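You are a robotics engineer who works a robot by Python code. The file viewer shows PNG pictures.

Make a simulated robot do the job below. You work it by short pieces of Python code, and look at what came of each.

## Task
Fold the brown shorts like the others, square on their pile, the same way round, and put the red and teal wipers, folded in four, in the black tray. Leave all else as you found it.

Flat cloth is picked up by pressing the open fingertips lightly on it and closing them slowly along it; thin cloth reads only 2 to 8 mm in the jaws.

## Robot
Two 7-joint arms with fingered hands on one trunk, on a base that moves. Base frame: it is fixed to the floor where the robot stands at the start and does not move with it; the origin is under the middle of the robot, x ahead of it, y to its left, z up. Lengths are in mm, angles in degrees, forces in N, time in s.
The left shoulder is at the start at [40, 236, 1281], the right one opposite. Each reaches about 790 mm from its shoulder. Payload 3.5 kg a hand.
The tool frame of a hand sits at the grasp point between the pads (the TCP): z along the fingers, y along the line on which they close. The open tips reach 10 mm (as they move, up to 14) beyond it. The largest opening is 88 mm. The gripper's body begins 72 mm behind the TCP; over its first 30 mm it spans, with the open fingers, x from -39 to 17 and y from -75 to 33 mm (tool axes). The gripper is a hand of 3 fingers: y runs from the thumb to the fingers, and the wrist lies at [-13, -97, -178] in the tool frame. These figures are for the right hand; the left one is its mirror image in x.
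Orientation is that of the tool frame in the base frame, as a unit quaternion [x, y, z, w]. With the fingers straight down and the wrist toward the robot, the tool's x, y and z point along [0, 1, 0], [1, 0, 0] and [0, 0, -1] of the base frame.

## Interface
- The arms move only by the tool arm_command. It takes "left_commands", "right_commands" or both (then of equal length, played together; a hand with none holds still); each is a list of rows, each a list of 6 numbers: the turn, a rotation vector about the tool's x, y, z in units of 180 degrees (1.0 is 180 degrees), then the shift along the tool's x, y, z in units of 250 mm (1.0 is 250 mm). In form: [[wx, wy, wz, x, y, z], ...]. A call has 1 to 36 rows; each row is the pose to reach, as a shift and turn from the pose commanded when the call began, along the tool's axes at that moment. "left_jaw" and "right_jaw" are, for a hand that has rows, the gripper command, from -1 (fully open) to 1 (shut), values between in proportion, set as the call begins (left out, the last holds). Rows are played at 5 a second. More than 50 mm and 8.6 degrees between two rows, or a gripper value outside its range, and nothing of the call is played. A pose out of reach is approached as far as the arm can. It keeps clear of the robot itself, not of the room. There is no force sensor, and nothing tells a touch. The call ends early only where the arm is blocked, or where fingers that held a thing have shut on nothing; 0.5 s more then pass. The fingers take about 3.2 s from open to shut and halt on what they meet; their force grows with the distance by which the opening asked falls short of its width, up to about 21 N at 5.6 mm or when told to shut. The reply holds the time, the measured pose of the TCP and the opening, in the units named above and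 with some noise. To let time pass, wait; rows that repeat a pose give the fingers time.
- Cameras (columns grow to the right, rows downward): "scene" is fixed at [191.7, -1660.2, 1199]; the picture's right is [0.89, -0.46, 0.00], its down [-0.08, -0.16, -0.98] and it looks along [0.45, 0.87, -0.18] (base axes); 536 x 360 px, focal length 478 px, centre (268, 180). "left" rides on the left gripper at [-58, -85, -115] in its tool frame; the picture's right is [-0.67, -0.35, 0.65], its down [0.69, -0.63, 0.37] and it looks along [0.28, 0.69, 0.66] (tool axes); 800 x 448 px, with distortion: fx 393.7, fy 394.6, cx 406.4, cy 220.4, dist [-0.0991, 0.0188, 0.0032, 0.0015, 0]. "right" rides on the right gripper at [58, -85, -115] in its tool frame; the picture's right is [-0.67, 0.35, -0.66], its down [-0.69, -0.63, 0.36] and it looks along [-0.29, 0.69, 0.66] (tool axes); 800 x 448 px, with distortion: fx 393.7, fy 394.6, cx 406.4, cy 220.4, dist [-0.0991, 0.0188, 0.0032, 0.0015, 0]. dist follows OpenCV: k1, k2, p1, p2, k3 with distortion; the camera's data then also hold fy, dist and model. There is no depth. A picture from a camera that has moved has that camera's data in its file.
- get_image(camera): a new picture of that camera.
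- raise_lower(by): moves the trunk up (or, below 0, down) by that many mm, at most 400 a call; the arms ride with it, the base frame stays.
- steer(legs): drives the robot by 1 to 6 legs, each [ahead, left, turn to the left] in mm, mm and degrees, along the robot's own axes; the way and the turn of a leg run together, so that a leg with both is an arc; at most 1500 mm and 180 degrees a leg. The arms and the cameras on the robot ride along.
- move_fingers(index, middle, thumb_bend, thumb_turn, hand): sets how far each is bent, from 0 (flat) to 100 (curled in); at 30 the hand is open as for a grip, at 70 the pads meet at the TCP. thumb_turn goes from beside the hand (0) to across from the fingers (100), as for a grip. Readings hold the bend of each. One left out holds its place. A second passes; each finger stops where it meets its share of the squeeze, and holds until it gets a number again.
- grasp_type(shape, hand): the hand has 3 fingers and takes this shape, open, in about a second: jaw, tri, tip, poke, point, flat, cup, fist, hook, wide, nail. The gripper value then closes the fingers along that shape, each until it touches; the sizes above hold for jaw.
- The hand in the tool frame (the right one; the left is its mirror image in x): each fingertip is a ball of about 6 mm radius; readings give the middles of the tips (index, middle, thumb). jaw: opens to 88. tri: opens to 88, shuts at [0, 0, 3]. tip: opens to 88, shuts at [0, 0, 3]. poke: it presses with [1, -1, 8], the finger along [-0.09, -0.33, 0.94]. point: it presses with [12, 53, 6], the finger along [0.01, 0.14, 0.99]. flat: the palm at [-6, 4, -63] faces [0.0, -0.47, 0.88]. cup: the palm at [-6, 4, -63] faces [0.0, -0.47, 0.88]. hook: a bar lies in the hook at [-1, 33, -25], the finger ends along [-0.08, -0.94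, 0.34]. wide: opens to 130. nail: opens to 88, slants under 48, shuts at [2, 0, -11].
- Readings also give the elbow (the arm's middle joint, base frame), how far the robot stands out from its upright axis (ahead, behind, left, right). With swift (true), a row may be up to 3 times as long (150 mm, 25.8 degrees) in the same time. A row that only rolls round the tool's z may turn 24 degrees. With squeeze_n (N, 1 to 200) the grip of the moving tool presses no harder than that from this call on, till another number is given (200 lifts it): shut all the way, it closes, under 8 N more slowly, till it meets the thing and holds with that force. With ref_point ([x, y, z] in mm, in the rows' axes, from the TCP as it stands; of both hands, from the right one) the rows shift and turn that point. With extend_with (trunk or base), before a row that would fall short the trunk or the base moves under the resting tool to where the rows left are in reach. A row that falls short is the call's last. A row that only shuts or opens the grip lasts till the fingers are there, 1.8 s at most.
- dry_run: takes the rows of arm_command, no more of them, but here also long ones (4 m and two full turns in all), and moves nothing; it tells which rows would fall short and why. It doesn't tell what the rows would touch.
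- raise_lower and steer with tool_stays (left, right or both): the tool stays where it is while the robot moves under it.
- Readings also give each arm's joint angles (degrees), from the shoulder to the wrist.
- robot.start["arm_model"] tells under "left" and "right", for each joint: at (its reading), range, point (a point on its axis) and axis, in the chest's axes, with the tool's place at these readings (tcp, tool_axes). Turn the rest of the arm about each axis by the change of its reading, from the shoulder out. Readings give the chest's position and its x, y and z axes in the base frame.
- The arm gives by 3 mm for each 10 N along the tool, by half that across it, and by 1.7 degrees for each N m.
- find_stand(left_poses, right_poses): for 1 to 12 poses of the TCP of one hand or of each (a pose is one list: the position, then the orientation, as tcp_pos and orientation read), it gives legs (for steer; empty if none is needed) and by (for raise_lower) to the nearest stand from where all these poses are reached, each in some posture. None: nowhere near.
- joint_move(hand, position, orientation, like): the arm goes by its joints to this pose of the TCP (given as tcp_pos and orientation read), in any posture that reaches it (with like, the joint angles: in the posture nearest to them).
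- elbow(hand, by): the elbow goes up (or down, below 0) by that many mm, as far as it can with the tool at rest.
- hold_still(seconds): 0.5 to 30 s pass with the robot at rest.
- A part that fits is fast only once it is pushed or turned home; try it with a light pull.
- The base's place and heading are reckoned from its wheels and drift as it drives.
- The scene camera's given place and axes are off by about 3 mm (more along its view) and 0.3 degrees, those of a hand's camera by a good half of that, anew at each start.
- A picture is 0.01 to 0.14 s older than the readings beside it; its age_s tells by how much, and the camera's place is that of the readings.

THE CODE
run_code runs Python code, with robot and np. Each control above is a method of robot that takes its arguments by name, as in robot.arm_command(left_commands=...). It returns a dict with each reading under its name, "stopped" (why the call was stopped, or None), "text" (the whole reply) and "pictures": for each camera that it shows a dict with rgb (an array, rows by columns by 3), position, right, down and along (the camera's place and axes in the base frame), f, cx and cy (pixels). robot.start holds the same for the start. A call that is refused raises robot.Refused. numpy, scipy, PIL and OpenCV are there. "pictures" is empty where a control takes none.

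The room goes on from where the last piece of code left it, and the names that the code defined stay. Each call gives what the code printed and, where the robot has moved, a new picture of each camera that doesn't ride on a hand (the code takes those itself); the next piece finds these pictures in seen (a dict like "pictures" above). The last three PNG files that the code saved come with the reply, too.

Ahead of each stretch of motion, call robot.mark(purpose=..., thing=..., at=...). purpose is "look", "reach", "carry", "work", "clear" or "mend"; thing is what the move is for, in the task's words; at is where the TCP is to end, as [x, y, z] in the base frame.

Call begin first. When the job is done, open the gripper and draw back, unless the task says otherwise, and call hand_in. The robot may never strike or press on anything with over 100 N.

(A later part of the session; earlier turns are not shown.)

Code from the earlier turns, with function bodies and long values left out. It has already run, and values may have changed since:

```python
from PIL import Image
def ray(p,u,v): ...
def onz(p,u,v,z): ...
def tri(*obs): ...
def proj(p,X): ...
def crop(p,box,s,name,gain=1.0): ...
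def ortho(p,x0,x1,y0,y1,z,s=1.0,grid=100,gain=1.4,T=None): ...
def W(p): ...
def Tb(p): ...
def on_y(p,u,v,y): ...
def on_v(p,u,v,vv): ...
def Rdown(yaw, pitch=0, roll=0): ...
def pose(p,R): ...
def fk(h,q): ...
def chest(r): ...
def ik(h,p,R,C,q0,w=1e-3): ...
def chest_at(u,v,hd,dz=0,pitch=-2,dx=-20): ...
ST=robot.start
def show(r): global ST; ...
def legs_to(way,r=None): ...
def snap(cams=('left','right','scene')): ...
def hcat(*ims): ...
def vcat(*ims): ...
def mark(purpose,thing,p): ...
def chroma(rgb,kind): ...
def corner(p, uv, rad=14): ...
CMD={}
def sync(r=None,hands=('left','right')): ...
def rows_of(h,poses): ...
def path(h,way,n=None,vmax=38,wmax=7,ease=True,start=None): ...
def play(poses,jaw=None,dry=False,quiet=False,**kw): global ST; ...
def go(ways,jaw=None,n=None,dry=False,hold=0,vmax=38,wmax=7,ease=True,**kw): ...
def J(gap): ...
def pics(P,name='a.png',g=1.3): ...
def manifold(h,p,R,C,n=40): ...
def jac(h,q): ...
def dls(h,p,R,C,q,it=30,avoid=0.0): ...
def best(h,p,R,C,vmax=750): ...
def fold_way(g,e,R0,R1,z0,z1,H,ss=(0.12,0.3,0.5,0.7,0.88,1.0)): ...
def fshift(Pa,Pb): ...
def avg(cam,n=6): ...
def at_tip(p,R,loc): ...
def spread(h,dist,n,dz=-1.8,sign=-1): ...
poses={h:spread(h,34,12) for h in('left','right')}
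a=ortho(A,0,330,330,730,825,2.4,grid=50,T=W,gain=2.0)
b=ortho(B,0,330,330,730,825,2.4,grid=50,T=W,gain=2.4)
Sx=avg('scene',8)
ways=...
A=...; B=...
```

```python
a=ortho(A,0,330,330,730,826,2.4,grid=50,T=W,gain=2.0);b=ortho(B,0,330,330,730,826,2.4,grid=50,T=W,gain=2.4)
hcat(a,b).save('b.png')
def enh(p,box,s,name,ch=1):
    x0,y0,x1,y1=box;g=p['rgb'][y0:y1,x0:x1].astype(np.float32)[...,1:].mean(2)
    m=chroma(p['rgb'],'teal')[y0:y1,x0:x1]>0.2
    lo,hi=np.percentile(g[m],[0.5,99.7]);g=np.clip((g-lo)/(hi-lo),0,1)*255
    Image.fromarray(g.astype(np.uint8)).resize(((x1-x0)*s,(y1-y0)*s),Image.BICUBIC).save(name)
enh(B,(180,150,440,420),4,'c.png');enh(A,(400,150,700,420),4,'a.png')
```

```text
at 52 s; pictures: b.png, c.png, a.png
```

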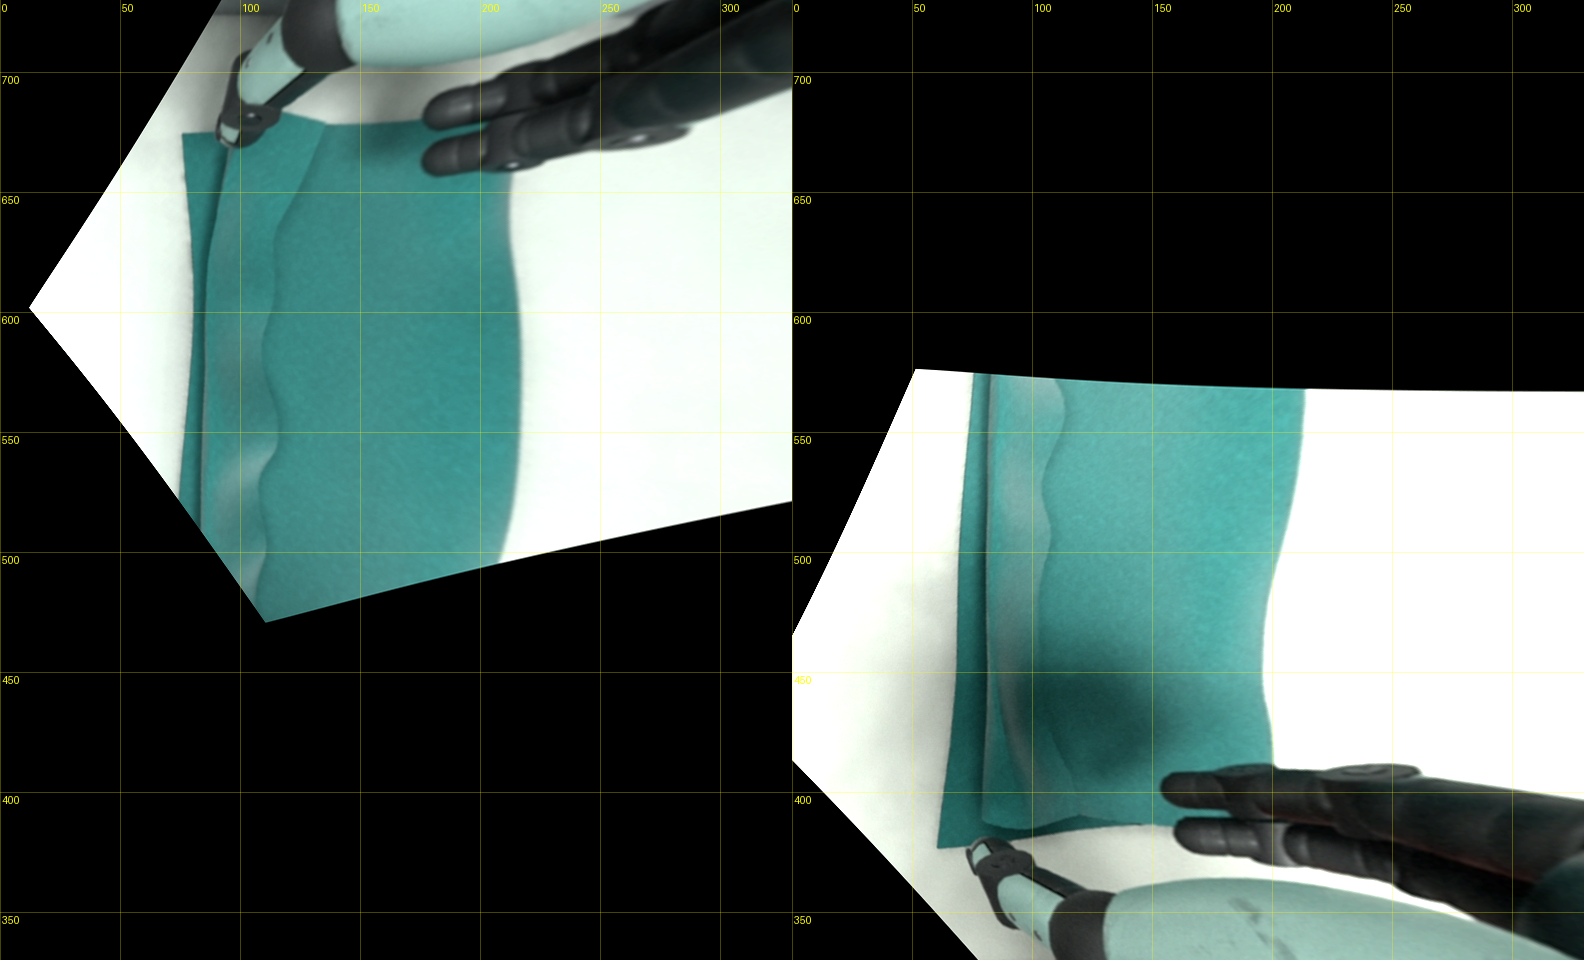

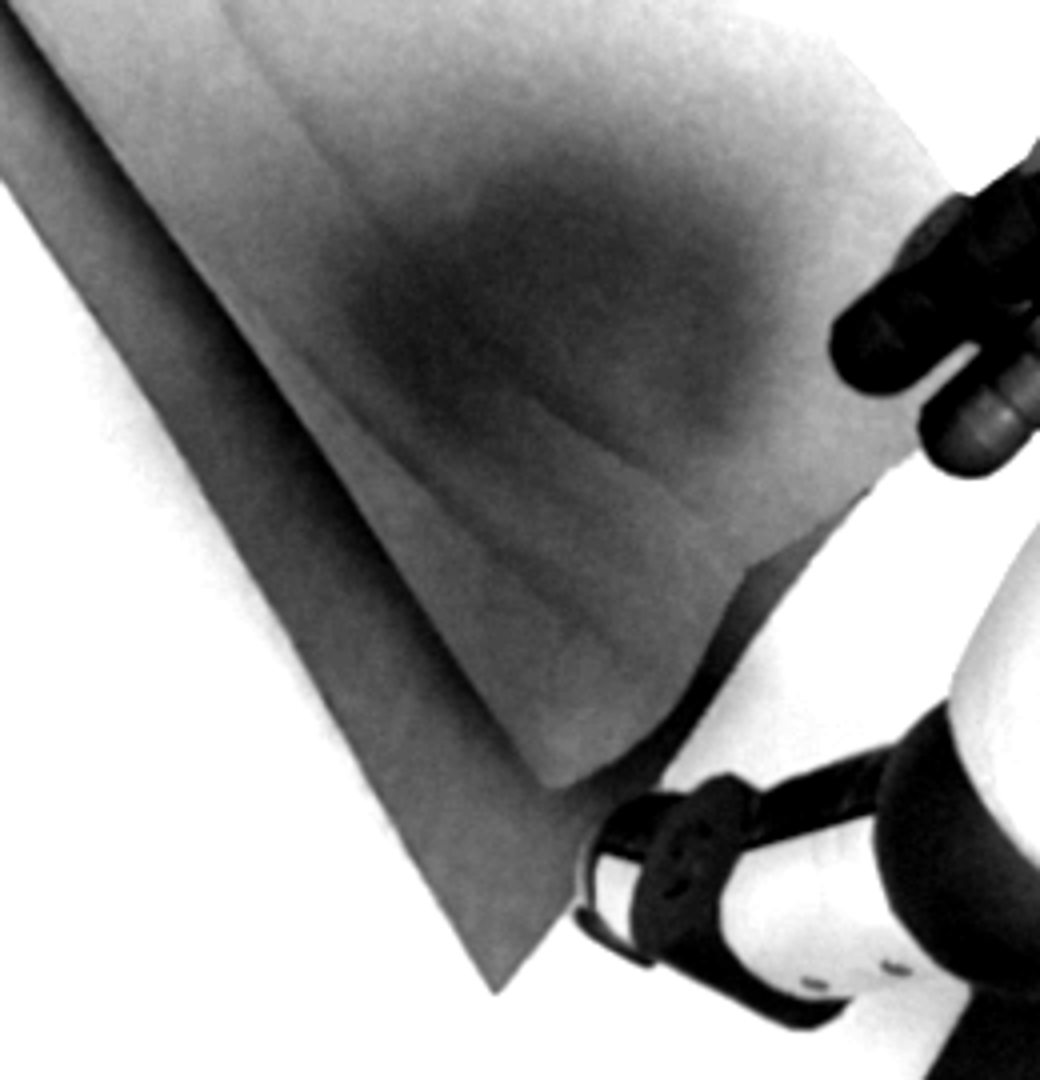

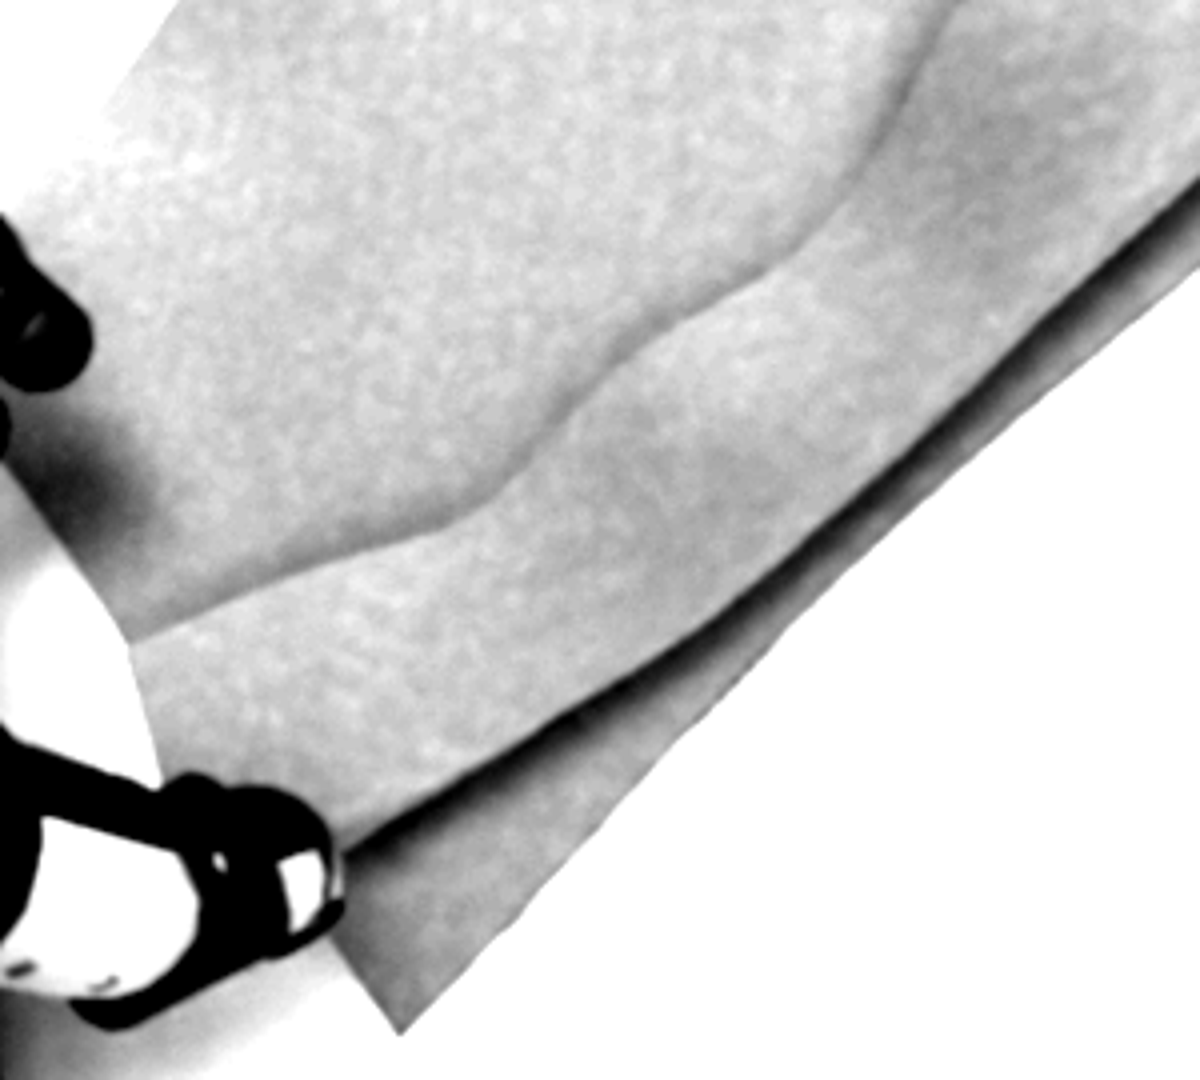

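```python
RL=Rdown(0);RR=Rdown(32)
pL=np.array([174,630,830.4]);pR=np.array([160,442,830.4]);d=np.array([-130,0,0.])
ways={'left':[(pL+[-12,4,28],RL),(pL+[0,0,12],RL),(pL,RL)],'right':[(pR+[-12,-8,28],Rdown(28)),(pR+[0,0,12],RR),(pR,RR)]}
ok=go({'left':ways['left']+[(pL+d,RL)],'right':ways['right']+[(pR+d,RR)]},dry=True)
if ok:
    mark('mend','teal wiper',pL+d)
    r=go(ways,vmax=22,jaw={'left':J(30),'right':J(30)})
    r=go({'left':[(pL+d,RL)],'right':[(pR+d,RR)]},vmax=20)
    P15=snap();pics(P15,g=1.6);crop(P15['scene'],(170,160,330,280),7,'b.png',1.5)
```

```text
['every row is in reach']
stopped None t 54.2
left T [174.1 630.5 831.3] gap 30.0 elbow [-204.6  700.1 1050. ] q [ 59.4 101.7 -42.3 111.9  99.1 -54.6  38.8] bend [56.0, 57.0, 56.0, 100.0]
right T [159.9 441.7 831.4] gap 28.6 elbow [149.7  99.5 994. ] q [ 110.1   10.3  -69.9   85.1   83.4 -103.8  110.6] bend [57.0, 56.0, 57.0, 100.0]
base [-292.   144.4] 12.35 chest [-219.6  162.4  999.3] pitch 19.962192603480485 [-93.0, 362.0]
left err [0.1 0.5 0.9] tips [[-4.9, 21.0, 3.4], [8.6, 20.0, 2.8], [-0.4, -22.0, 2.1]]
right err [-0.1 -0.3  1. ] tips [[5.0, 21.5, 2.7], [-9.0, 21.3, 2.7], [0.4, -22.2, 3.3]]
stopped None t 56.8
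left T [ 43.7 630.5 831.3] gap 30.5 elbow [-300.5  639.4 1163. ] q [ 56.5 133.5 -59.9 132.7 105.  -22.5  20.7] bend [56.0, 57.0, 56.0, 100.0]
right T [ 29.7 441.3 831.1] gap 21.3 elbow [ 118.2  143.6 1019. ] q [ 117.2    1.7  -74.    96.3   93.8 -116.   137.2] bend [62.0, 62.0, 60.0, 100.0]
base [-292.   144.4] 12.35 chest [-220.8  162.3 1000.5] pitch 19.82205070006411 [-93.0, 362.0]
left err [-0.3  0.5  0.9] tips [[-4.9, 21.0, 3.4], [9.4, 21.6, 3.2], [0.0, -21.9, 2.9]]
right err [-0.3 -0.7  0.7] tips [[4.8, 14.8, 3.1], [-9.0, 14.8, 1.9], [-0.7, -16.0, 2.3]]
at 58 s; pictures: scene, a.png, b.png
```

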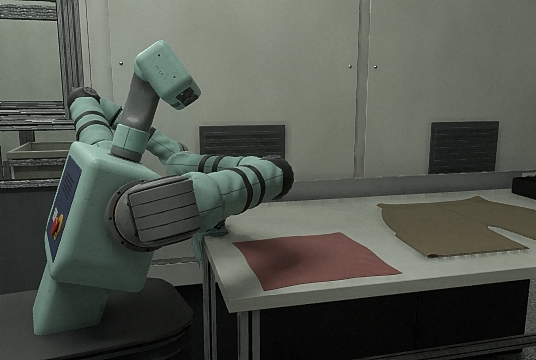

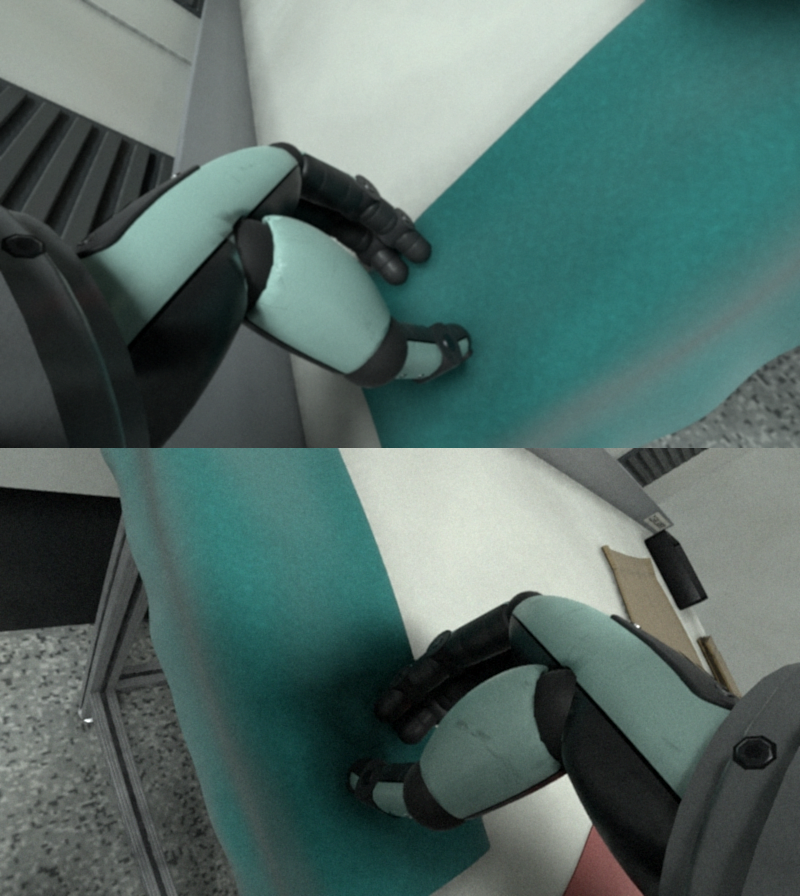

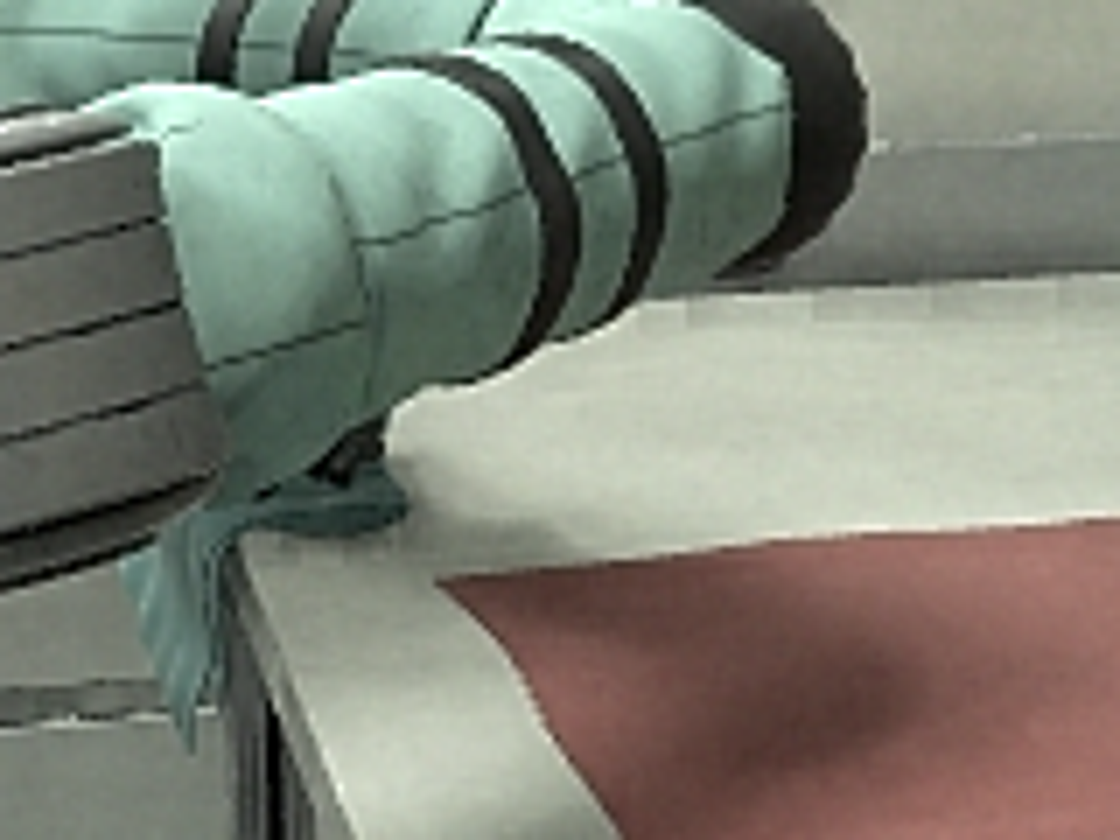

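```python
d2=np.array([40,0,0.])
mark('mend','teal wiper',pL+d2)
r=go({'left':[(pL+d2,RL)],'right':[(pR+d2,RR)]},vmax=20)
ways={'left':[(pL+d2+[-2,0,22],RL),([140,655,872],Rdown(-4))],'right':[(pR+d2+[-2,0,22],RR),([122,400,872],Rdown(12))]}
r=go(ways,vmax=22,jaw={'left':J(26),'right':J(26)})
A=avg('left');B=avg('right');P16={'left':A,'right':B,'scene':avg('scene',4)};pics(P16,g=2.0)
a=ortho(A,0,330,330,730,824,2.4,grid=50,T=W,gain=2.0);b=ortho(B,0,330,330,730,824,2.4,grid=50,T=W,gain=2.4)
hcat(a,b).save('b.png');crop(P16['scene'],(215,195,305,245),12,'c.png',1.8)
```

```text
stopped None t 60.8
left T [213.3 629.9 831.1] gap 31.9 elbow [-167.9  701.2 1017. ] q [ 63.9  91.8 -41.7 104.   98.  -62.8  39.3] bend [57.0, 56.0, 55.0, 100.0]
right T [200.2 441.3 830.9] gap 21.6 elbow [153.4  92.1 989. ] q [108.4  11.2 -68.2  79.1  80.5 -99.2 101.6] bend [63.0, 62.0, 59.0, 100.0]
base [-292.   144.4] 12.35 chest [-220.   162.4 1000.4] pitch 19.870781648909812 [-93.0, 362.0]
left err [-0.7 -0.1  0.7] tips [[-4.9, 21.0, 3.4], [8.9, 22.4, 3.0], [0.9, -21.3, 1.6]]
right err [ 0.2 -0.7  0.5] tips [[4.8, 14.8, 3.1], [-9.0, 14.8, 1.9], [1.2, -17.3, 2.3]]
STOPPED clock: 61.7
left_tcp_pos: [851.4, -318.4, 857.2]
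left_orientation: [0.785, 0.62, 0.001, -0.001]
left_finger_gap: 24.6
left_shape: jaw
left_bend: [59.0, 59.0, 60.0, 100.0]
left_fingertips: [[-5.0, 17.1, 3.7], [10.0, 18.2, 2.8], [0.3, -19.1, 1.9]]
left_joint angles: [65.9, 93.8, -40.5, 104.3, 102.5, -65.7, 38.4]
left_elbow: [494.0, -167.0, 1029.1]
right_tcp_pos: [794.5, -501.6, 858.2]
right_orientation: [0.602, 0.799, -0.001, 0.001]
right_finger_gap: 27.8
right_shape: jaw
right_bend: [59.0, 58.0, 56.0, 100.0]
right_fingertips: [[5.8, 18.1, 3.2], [-8.8, 18.8, 2.6], [-0.6, -19.1, 2.0]]
right_joint
stopped stopped in row 3 (left hand): the held thing left the tool; the commanded pose is now the measured one t 61.7
left T [209.2 631.3 857.2] gap 24.6 elbow [-172.8  700.1 1029.1] q [ 65.9  93.8 -40.5 104.3 102.5 -65.7  38.4] bend [59.0, 59.0, 60.0, 100.0]
right T [194.2 440.1 858.2] gap 27.8 elbow [ 151.4   96.8 1008. ] q [ 111.8   11.3  -67.2   79.6   85.3 -104.3  107. ] bend [59.0, 58.0, 56.0, 100.0]
base [-292.   144.4] 12.35 chest [-219.7  162.7 1000.4] pitch 19.882966725470265 [-93.0, 362.0]
left err [ 69.2 -23.7 -14.8] tips [[-5.0, 17.1, 3.7], [10.0, 18.2, 2.8], [0.3, -19.1, 1.9]]
right err [ 72.2  40.1 -13.8] tips [[5.8, 18.1, 3.2], [-8.8, 18.8, 2.6], [-0.6, -19.1, 2.0]]
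at 62 s; pictures: scene, a.png, b.png, c.png
```

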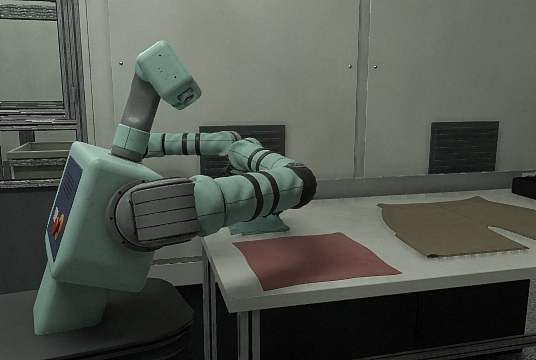

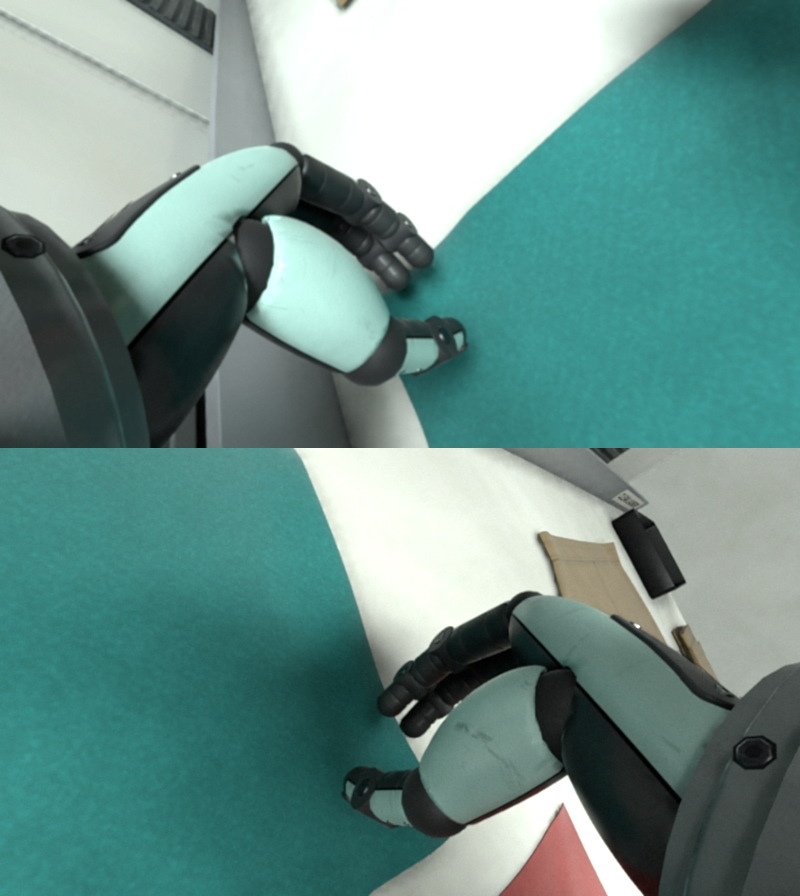

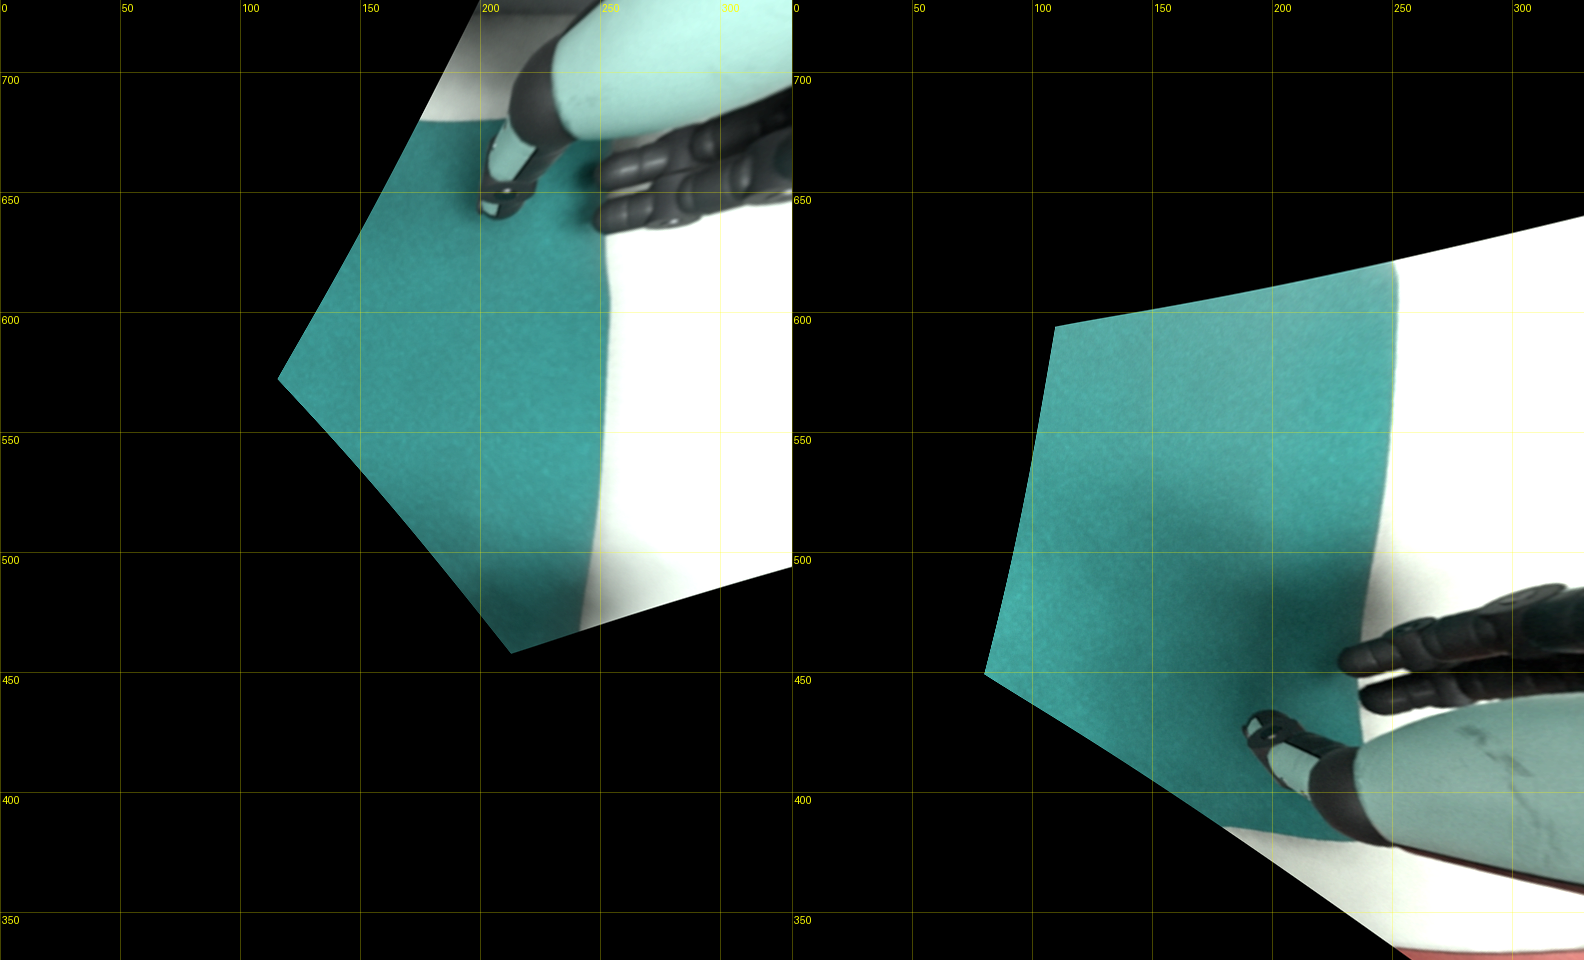

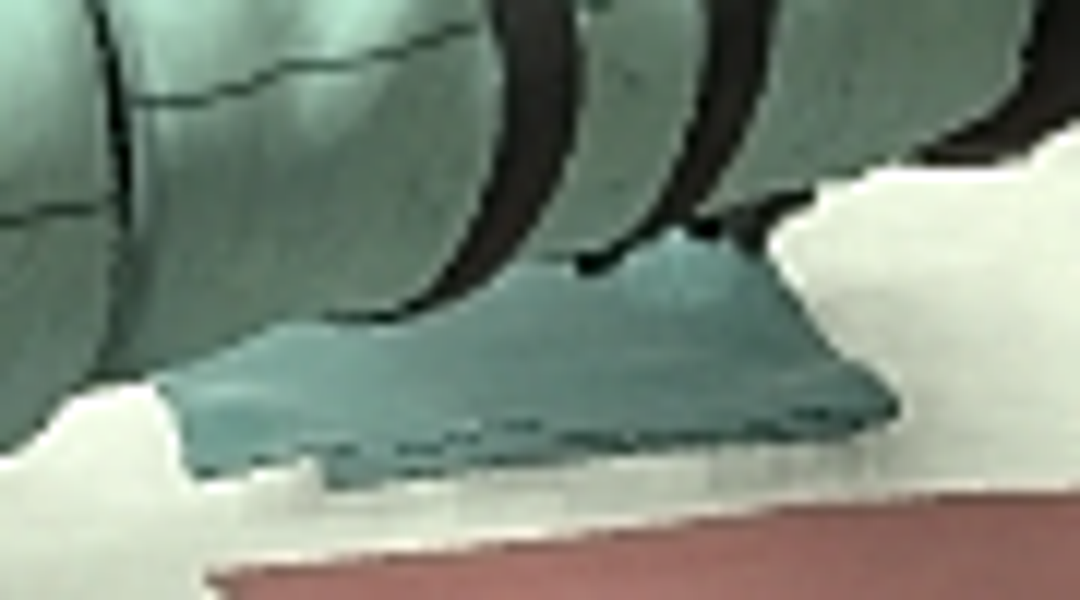

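```python
Sx=P16['scene'];print(Tb(onz(Sx,215+190/12-.5,195+476/12-.5,824)),Tb(onz(Sx,215+322/12-.5,195+490/12-.5,823)))
mark('mend','teal wiper',[92,403,831])
ways={'left':[([116,658,866],Rdown(-2))],'right':[([96,402,866],Rdown(12))]}
if go(ways,dry=True):
    r=go(ways,vmax=24,jaw={'left':J(26),'right':J(26)})
    A=avg('left');B=avg('right');P17={'left':A,'right':B};pics(P17,g=1.6)
    a=ortho(A,0,330,330,730,824,2.4,grid=50,T=W,gain=2.0);b=ortho(B,0,330,330,730,824,2.4,grid=50,T=W,gain=2.4)
    hcat(a,b).save('b.png')
```

```text
[ 73.5 403.6 824. ] [100.7 388.9 823. ]
['every row is in reach']
stopped None t 63.6
left T [115.9 658.  865.6] gap 26.2 elbow [-261.9  672.8 1124. ] q [ 54.3 120.5 -44.4 116.  117.6 -40.9  17.9] bend [59.0, 59.0, 58.0, 100.0]
right T [ 96.3 401.9 866.2] gap 28.1 elbow [ 134.5  112.5 1070. ] q [ 124.6   11.1  -76.7   96.3  108.  -121.2  152.4] bend [59.0, 58.0, 56.0, 100.0]
base [-292.   144.4] 12.35 chest [-220.3  162.7 1000.4] pitch 19.858597508855496 [-93.0, 362.0]
left err [-0.1  0.  -0.4] tips [[-5.0, 17.1, 3.7], [8.9, 19.4, 3.5], [0.3, -19.1, 1.9]]
right err [ 0.3 -0.1  0.2] tips [[5.8, 18.1, 3.2], [-8.8, 18.8, 2.6], [-0.6, -19.1, 2.0]]
at 64 s; pictures: scene, a.png, b.png
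```

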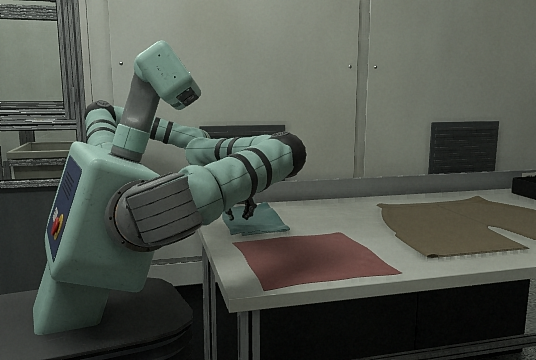

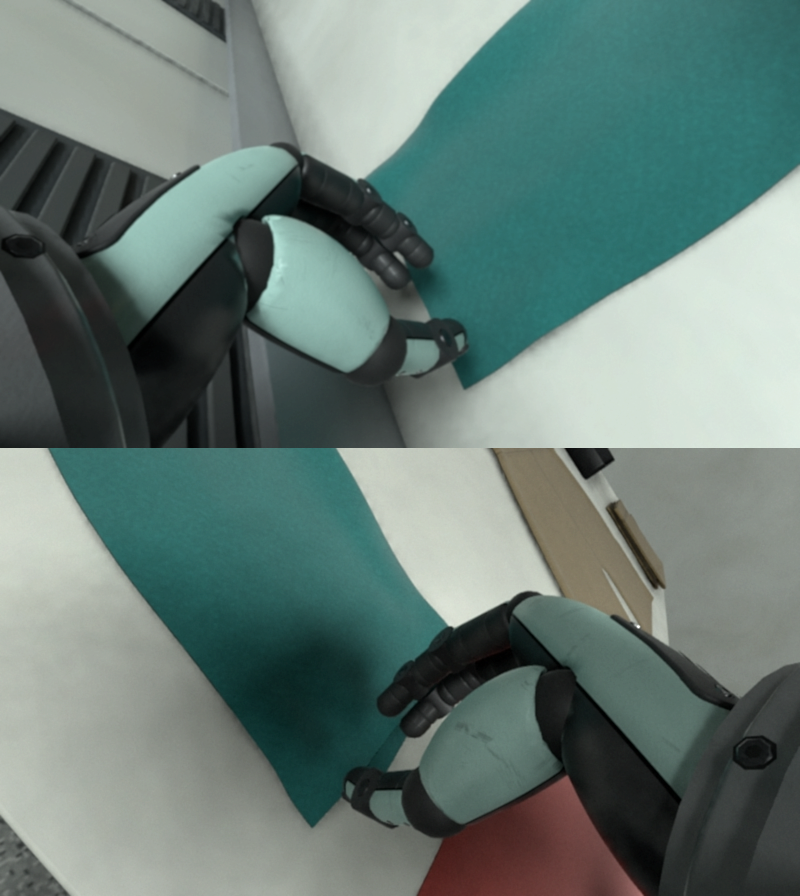

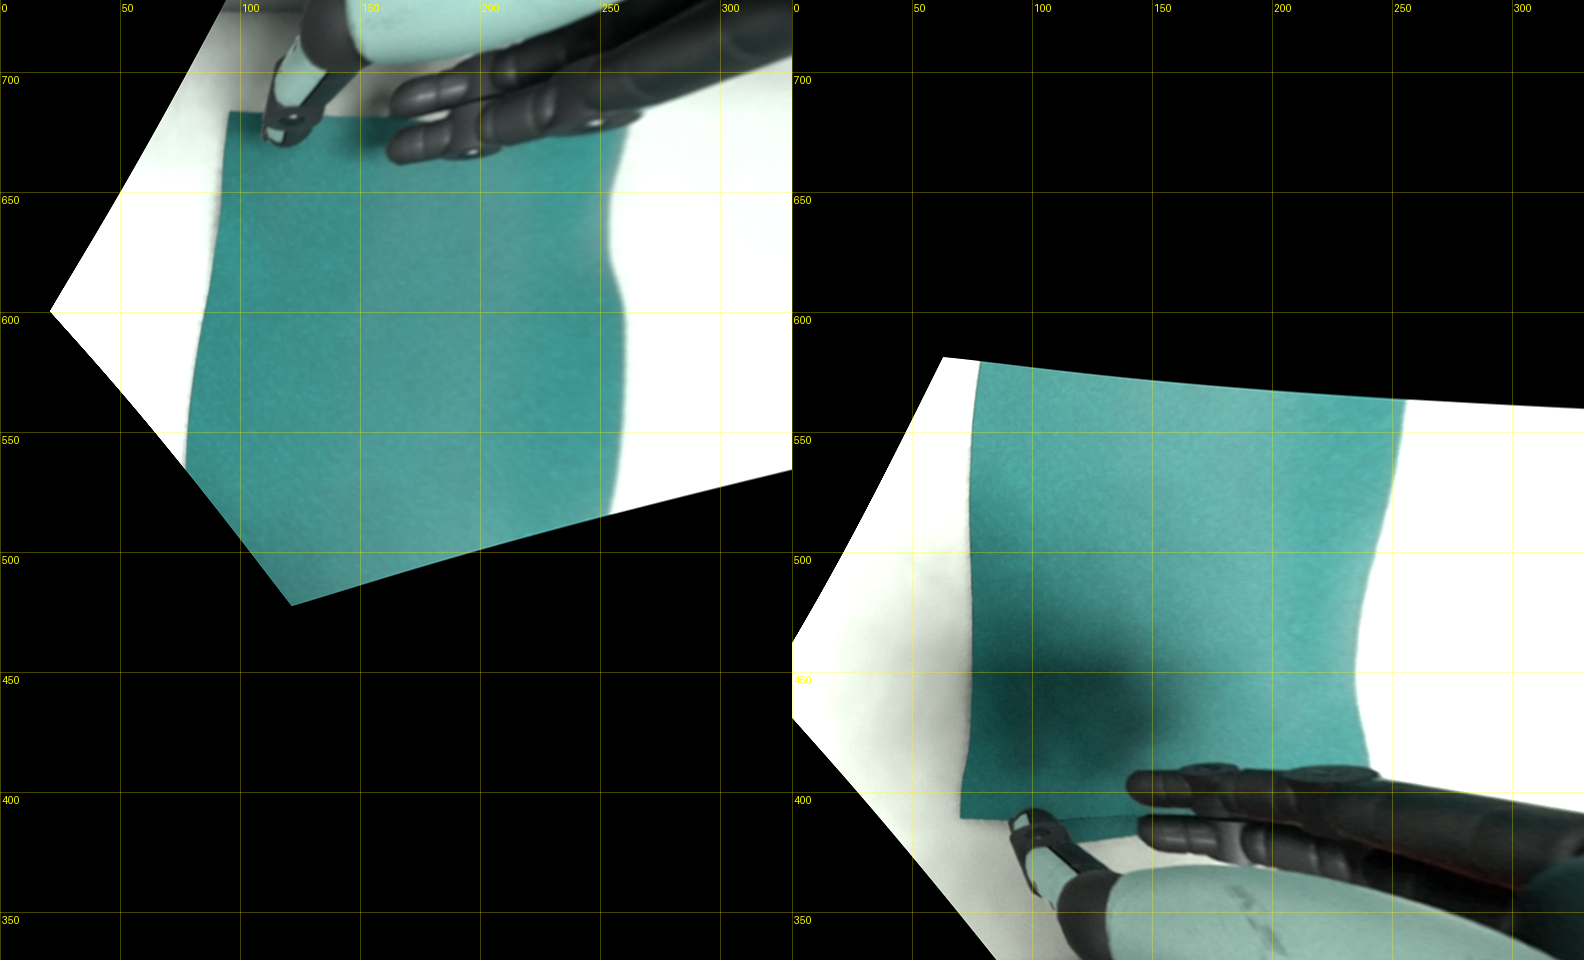

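```python
RL=Rdown(-2,0.8);RR=Rdown(10,0.8)
gL=np.array([114,667.]);gR=np.array([92.5,406.])
ways={'left':[([*gL,848],RL),([*gL,829.6],RL)],'right':[([*gR,848],RR),([*gR,829.4],RR)]}
r=go(ways,vmax=14,jaw={'left':J(22),'right':J(22)})
Pa=snap(('left','right'))
r=play({h:[CMD[h]]*3 for h in('left','right')},jaw={'left':1,'right':1})
Pb=snap(('left','right'))
f=lambda P,c,box:Image.fromarray(np.clip(P[c]['rgb']*1.9,0,255).astype(np.uint8)).crop(box).resize((720,600),Image.BICUBIC)
def close2(Pa,Pb,name='a.png'):
    vcat(hcat(f(Pa,'left',(340,200,580,400)),f(Pa,'right',(240,200,480,400))),hcat(f(Pb,'left',(340,200,580,400)),f(Pb,'right',(240,200,480,400)))).save(name)
close2(Pa,Pb)
```

```text
stopped None t 65.1
left T [113.9 666.4 831.4] gap 21.3 elbow [-255.8  677.3 1114. ] q [ 51.9 118.6 -48.2 115.4 113.5 -34.   14.5] bend [61.0, 60.0, 61.0, 100.0]
right T [ 92.5 405.6 831.3] gap 20.8 elbow [ 131.1  123.  1048. ] q [ 121.8    8.   -79.9   95.3  104.2 -120.6  155.9] bend [60.0, 60.0, 61.0, 100.0]
base [-292.   144.4] 12.35 chest [-220.7  162.1 1000. ] pitch 19.858597508855496 [-93.0, 362.0]
left err [-0.1 -0.6  1.8] tips [[-4.3, 16.1, 3.2], [8.9, 16.8, 3.5], [0.3, -16.9, 3.9]]
right err [-0.  -0.4  1.9] tips [[4.9, 17.5, 2.8], [-9.1, 17.5, 2.8], [0.2, -17.1, 3.6]]
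stopped None t 67.8
left T [113.6 666.6 830.4] gap 0.8 elbow [-255.8  677.3 1114. ] q [ 51.9 118.7 -48.3 115.5 113.6 -33.9  14.4] bend [71.0, 73.0, 75.0, 100.0]
right T [ 92.5 406.  829.7] gap 0.0 elbow [ 131.1  123.  1048. ] q [ 121.7    8.   -79.9   95.2  104.1 -120.5  155.9] bend [71.0, 72.0, 70.0, 100.0]
base [-292.   144.4] 12.35 chest [-220.3  162.6  999.8] pitch 19.89515273930407 [-93.0, 362.0]
left err [-0.4 -0.4  0.8] tips [[-6.1, 5.0, 1.9], [7.7, -1.7, 0.8], [-1.8, 1.1, 0.4]]
right err [-0.   0.   0.3] tips [[5.7, -0.2, 1.7], [-10.0, 0.5, 2.1], [-2.0, 2.0, 1.4]]
at 68 s; pictures: scene, a.png
```

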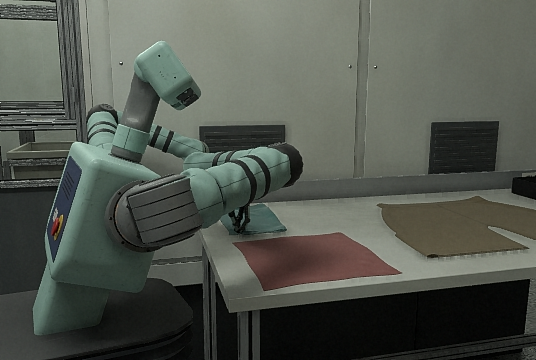

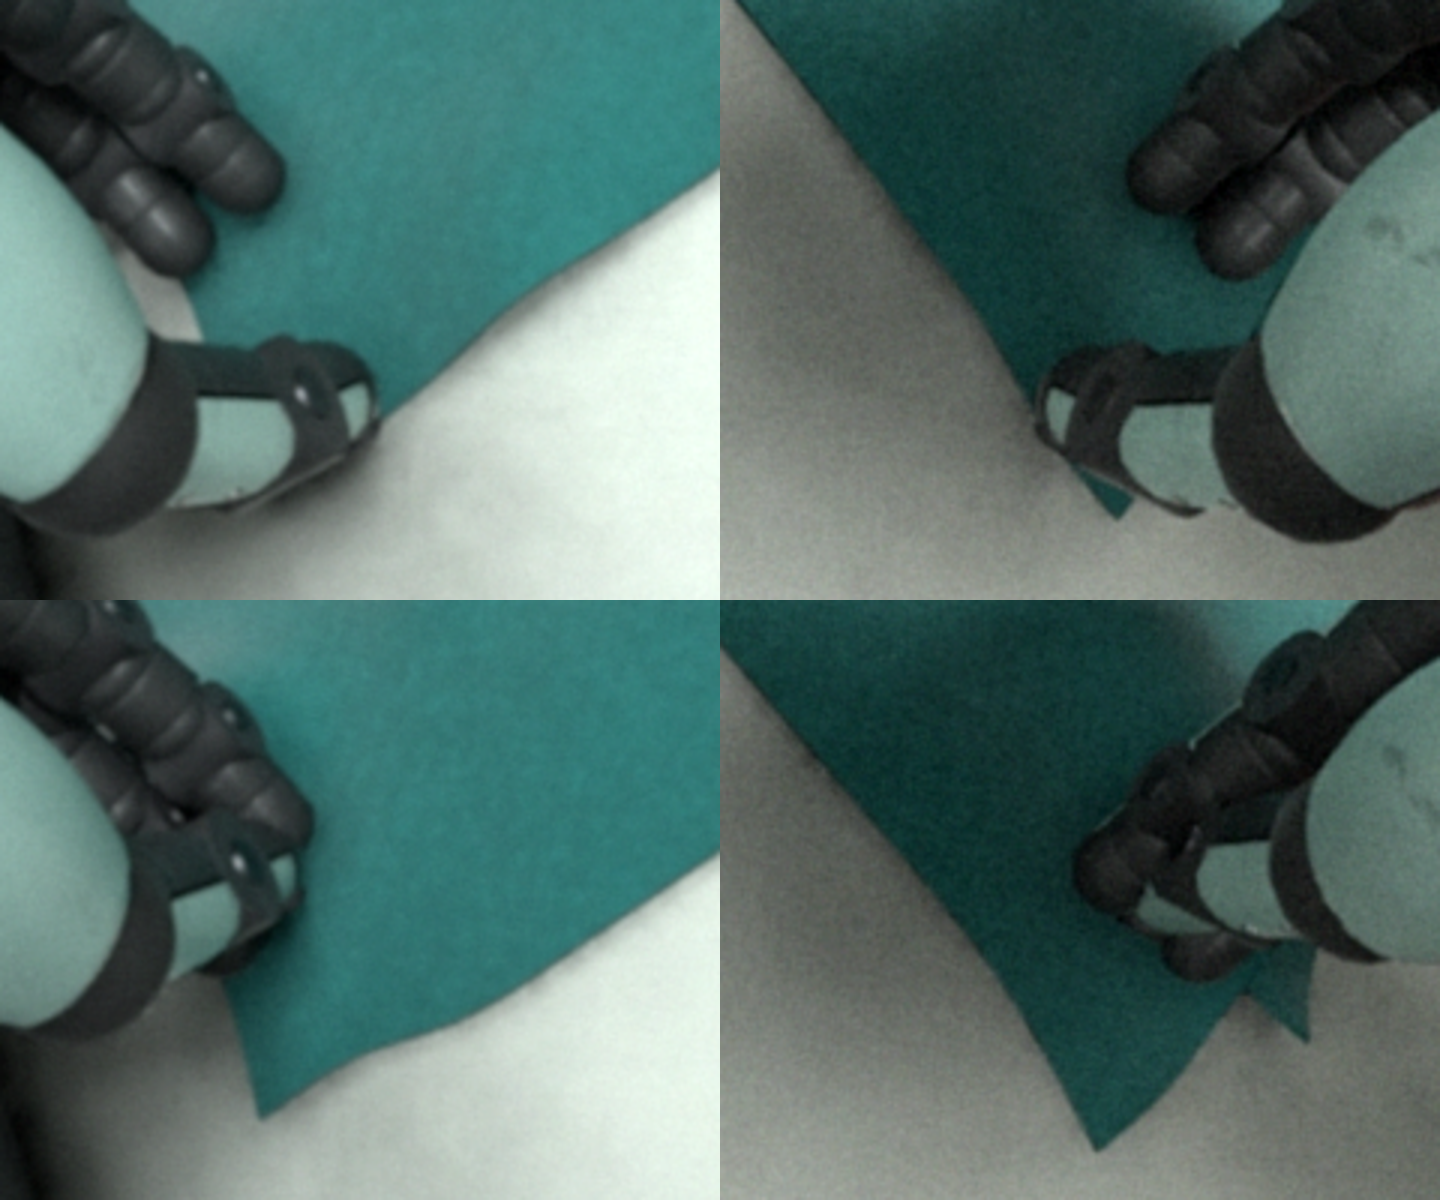

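```python
A=avg('left');B=avg('right')
a=ortho(A,0,330,330,730,823,2.4,grid=50,T=W,gain=2.0);b=ortho(B,0,330,330,730,823,2.4,grid=50,T=W,gain=2.4)
hcat(a,b).save('b.png')
C=chest(ST)
def track(h,way,q=None,C=None,n=None):
    C=C or chest(ST);q=np.array(ST[h+'_joint angles']) if q is None else q
    for p,R in path(h,way,n or path(h,way)):
        q,e,pts=dls(h,p,R,C,q,avoid=3);print('  ',h,Tb(p),round(e,1),q,Tb(pts[3]))
wl=[([112,664,858],Rdown(10)),([90,652,862],Rdown(85)),([87,651,830],Rdown(85)),([170,651,930],Rdown(85)),([112,651,835],Rdown(85))]
wr=[([90,408,858],Rdown(20)),([66,421,862],Rdown(88)),([65,422,830],Rdown(88)),([150,422,930],Rdown(88)),([92,422,835],Rdown(88))]
go({'left':wl,'right':wr},dry=True)
track('left',wl,n=12);track('right',wr,n=12)
```

```text
['every row is in reach']
   left [113.  665.2 850. ] 0.1 [ 50.7 120.4 -43.7 117.8 106.5 -38.1  31.3] [-257.1  677.8 1121.2]
   left [111.1 663.2 858.5] 0.2 [ 48.6 121.5 -39.3 120.5  98.6 -43.4  50.8] [-257.5  674.5 1127.5]
   left [108.6 661.3 859.7] 0.2 [ 46.2 120.9 -34.8 123.5  91.5 -52.2  72.7] [-254.1  675.1 1127. ]
   left [105.4 659.1 860.7] 0.0 [ 44.  117.6 -28.8 125.7  90.1 -67.6  93.8] [-245.9  681.8 1115.1]
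   left [101.5 657.  861.5] 0.0 [ 42.8 109.8 -21.7 126.5  94.4 -90.3 114.8] [-231.   695.7 1082.3]
   left [ 96.8 654.8 861.9] 0.0 [  49.2   99.8  -22.3  126.3  103.7 -117.2  138.4] [-206.5  706.3 1039.9]
   left [ 91.5 652.6 862. ] 0.0 [  61.1   95.5  -32.7  124.9  117.  -136.8  163.9] [-182.1  706.2 1029.6]
   left [ 94.3 650.8 838.8] 0.0 [  62.2   92.6  -37.3  124.1  116.  -138.6  170.2] [-171.3  706.2 1017.4]
   left [154.  650.9 910.7] 0.5 [  89.5   86.5  -53.6  109.6  127.9 -150.   171. ] [-116.7  690.5 1044. ]
   left [167.3 651.  925.1] 0.1 [  94.4   84.7  -56.8  105.8  129.1 -151.2  170.2] [-105.   685.1 1051.2]
   left [144.7 651.  886.4] 0.0 [  86.2   88.2  -54.6  112.9  122.3 -143.3  168.6] [-126.9  694.2 1039.9]
   left [112. 651. 835.] 0.1 [  75.    92.4  -52.5  121.1  112.3 -132.5  167.1] [-155.5  702.3 1030.2]
   right [ 90.9 407.3 852.1] 0.0 [ 121.2   10.4  -76.3   97.5  102.9 -119.7  148.5] [ 139.9  117.  1050.5]
   right [ 88.5 409.  858.7] 0.0 [ 118.    11.9  -72.9   99.9   98.5 -117.6  138.4] [ 148.   106.8 1038. ]
   right [ 84.8 411.1 859.9] 0.0 [ 113.5   13.1  -69.3  102.4   92.9 -114.   125.4] [ 155.8   95.8 1017.7]
   right [ 80.1 413.4 860.9] 0.1 [ 108.8   14.   -65.5  104.2   88.3 -108.7  109.6] [161.4  84.8 995.8]
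   right [ 74.7 415.9 861.6] 0.1 [ 104.5   14.6  -61.8  104.7   86.  -102.3   91.6] [164.4  75.2 975.5]
   right [ 69.7 418.5 861.9] 0.1 [101.   14.7 -58.5 103.6  87.  -96.   72.5] [165.   68.7 958.8]
   right [ 66. 421. 862.] 0.1 [ 98.6  14.2 -55.6 100.8  91.4 -91.4  53.2] [163.7  66.6 946.9]
   right [ 83.  422.  851.2] 0.0 [ 96.8  14.6 -55.4  98.5  90.5 -90.   49. ] [163.7  61.8 937.7]
   right [140.6 422.  919. ] 0.0 [104.3  17.2 -49.   87.3 102.  -93.   39.8] [171.1  61.3 984. ]
   right [145.9 422.  922.6] 0.1 [104.6  17.3 -48.6  86.1 102.6 -93.2  38.8] [171.2  61.4 986.3]
   right [123.  422.  883.6] 0.0 [100.2  16.5 -51.7  91.9  96.7 -90.7  42.2] [169.5  58.3 960.3]
   right [ 92. 422. 835.] 0.1 [ 95.   14.9 -56.3  97.4  88.7 -87.9  46.3] [163.1  57.2 928.1]
at 68 s; pictures: scene, b.png
```

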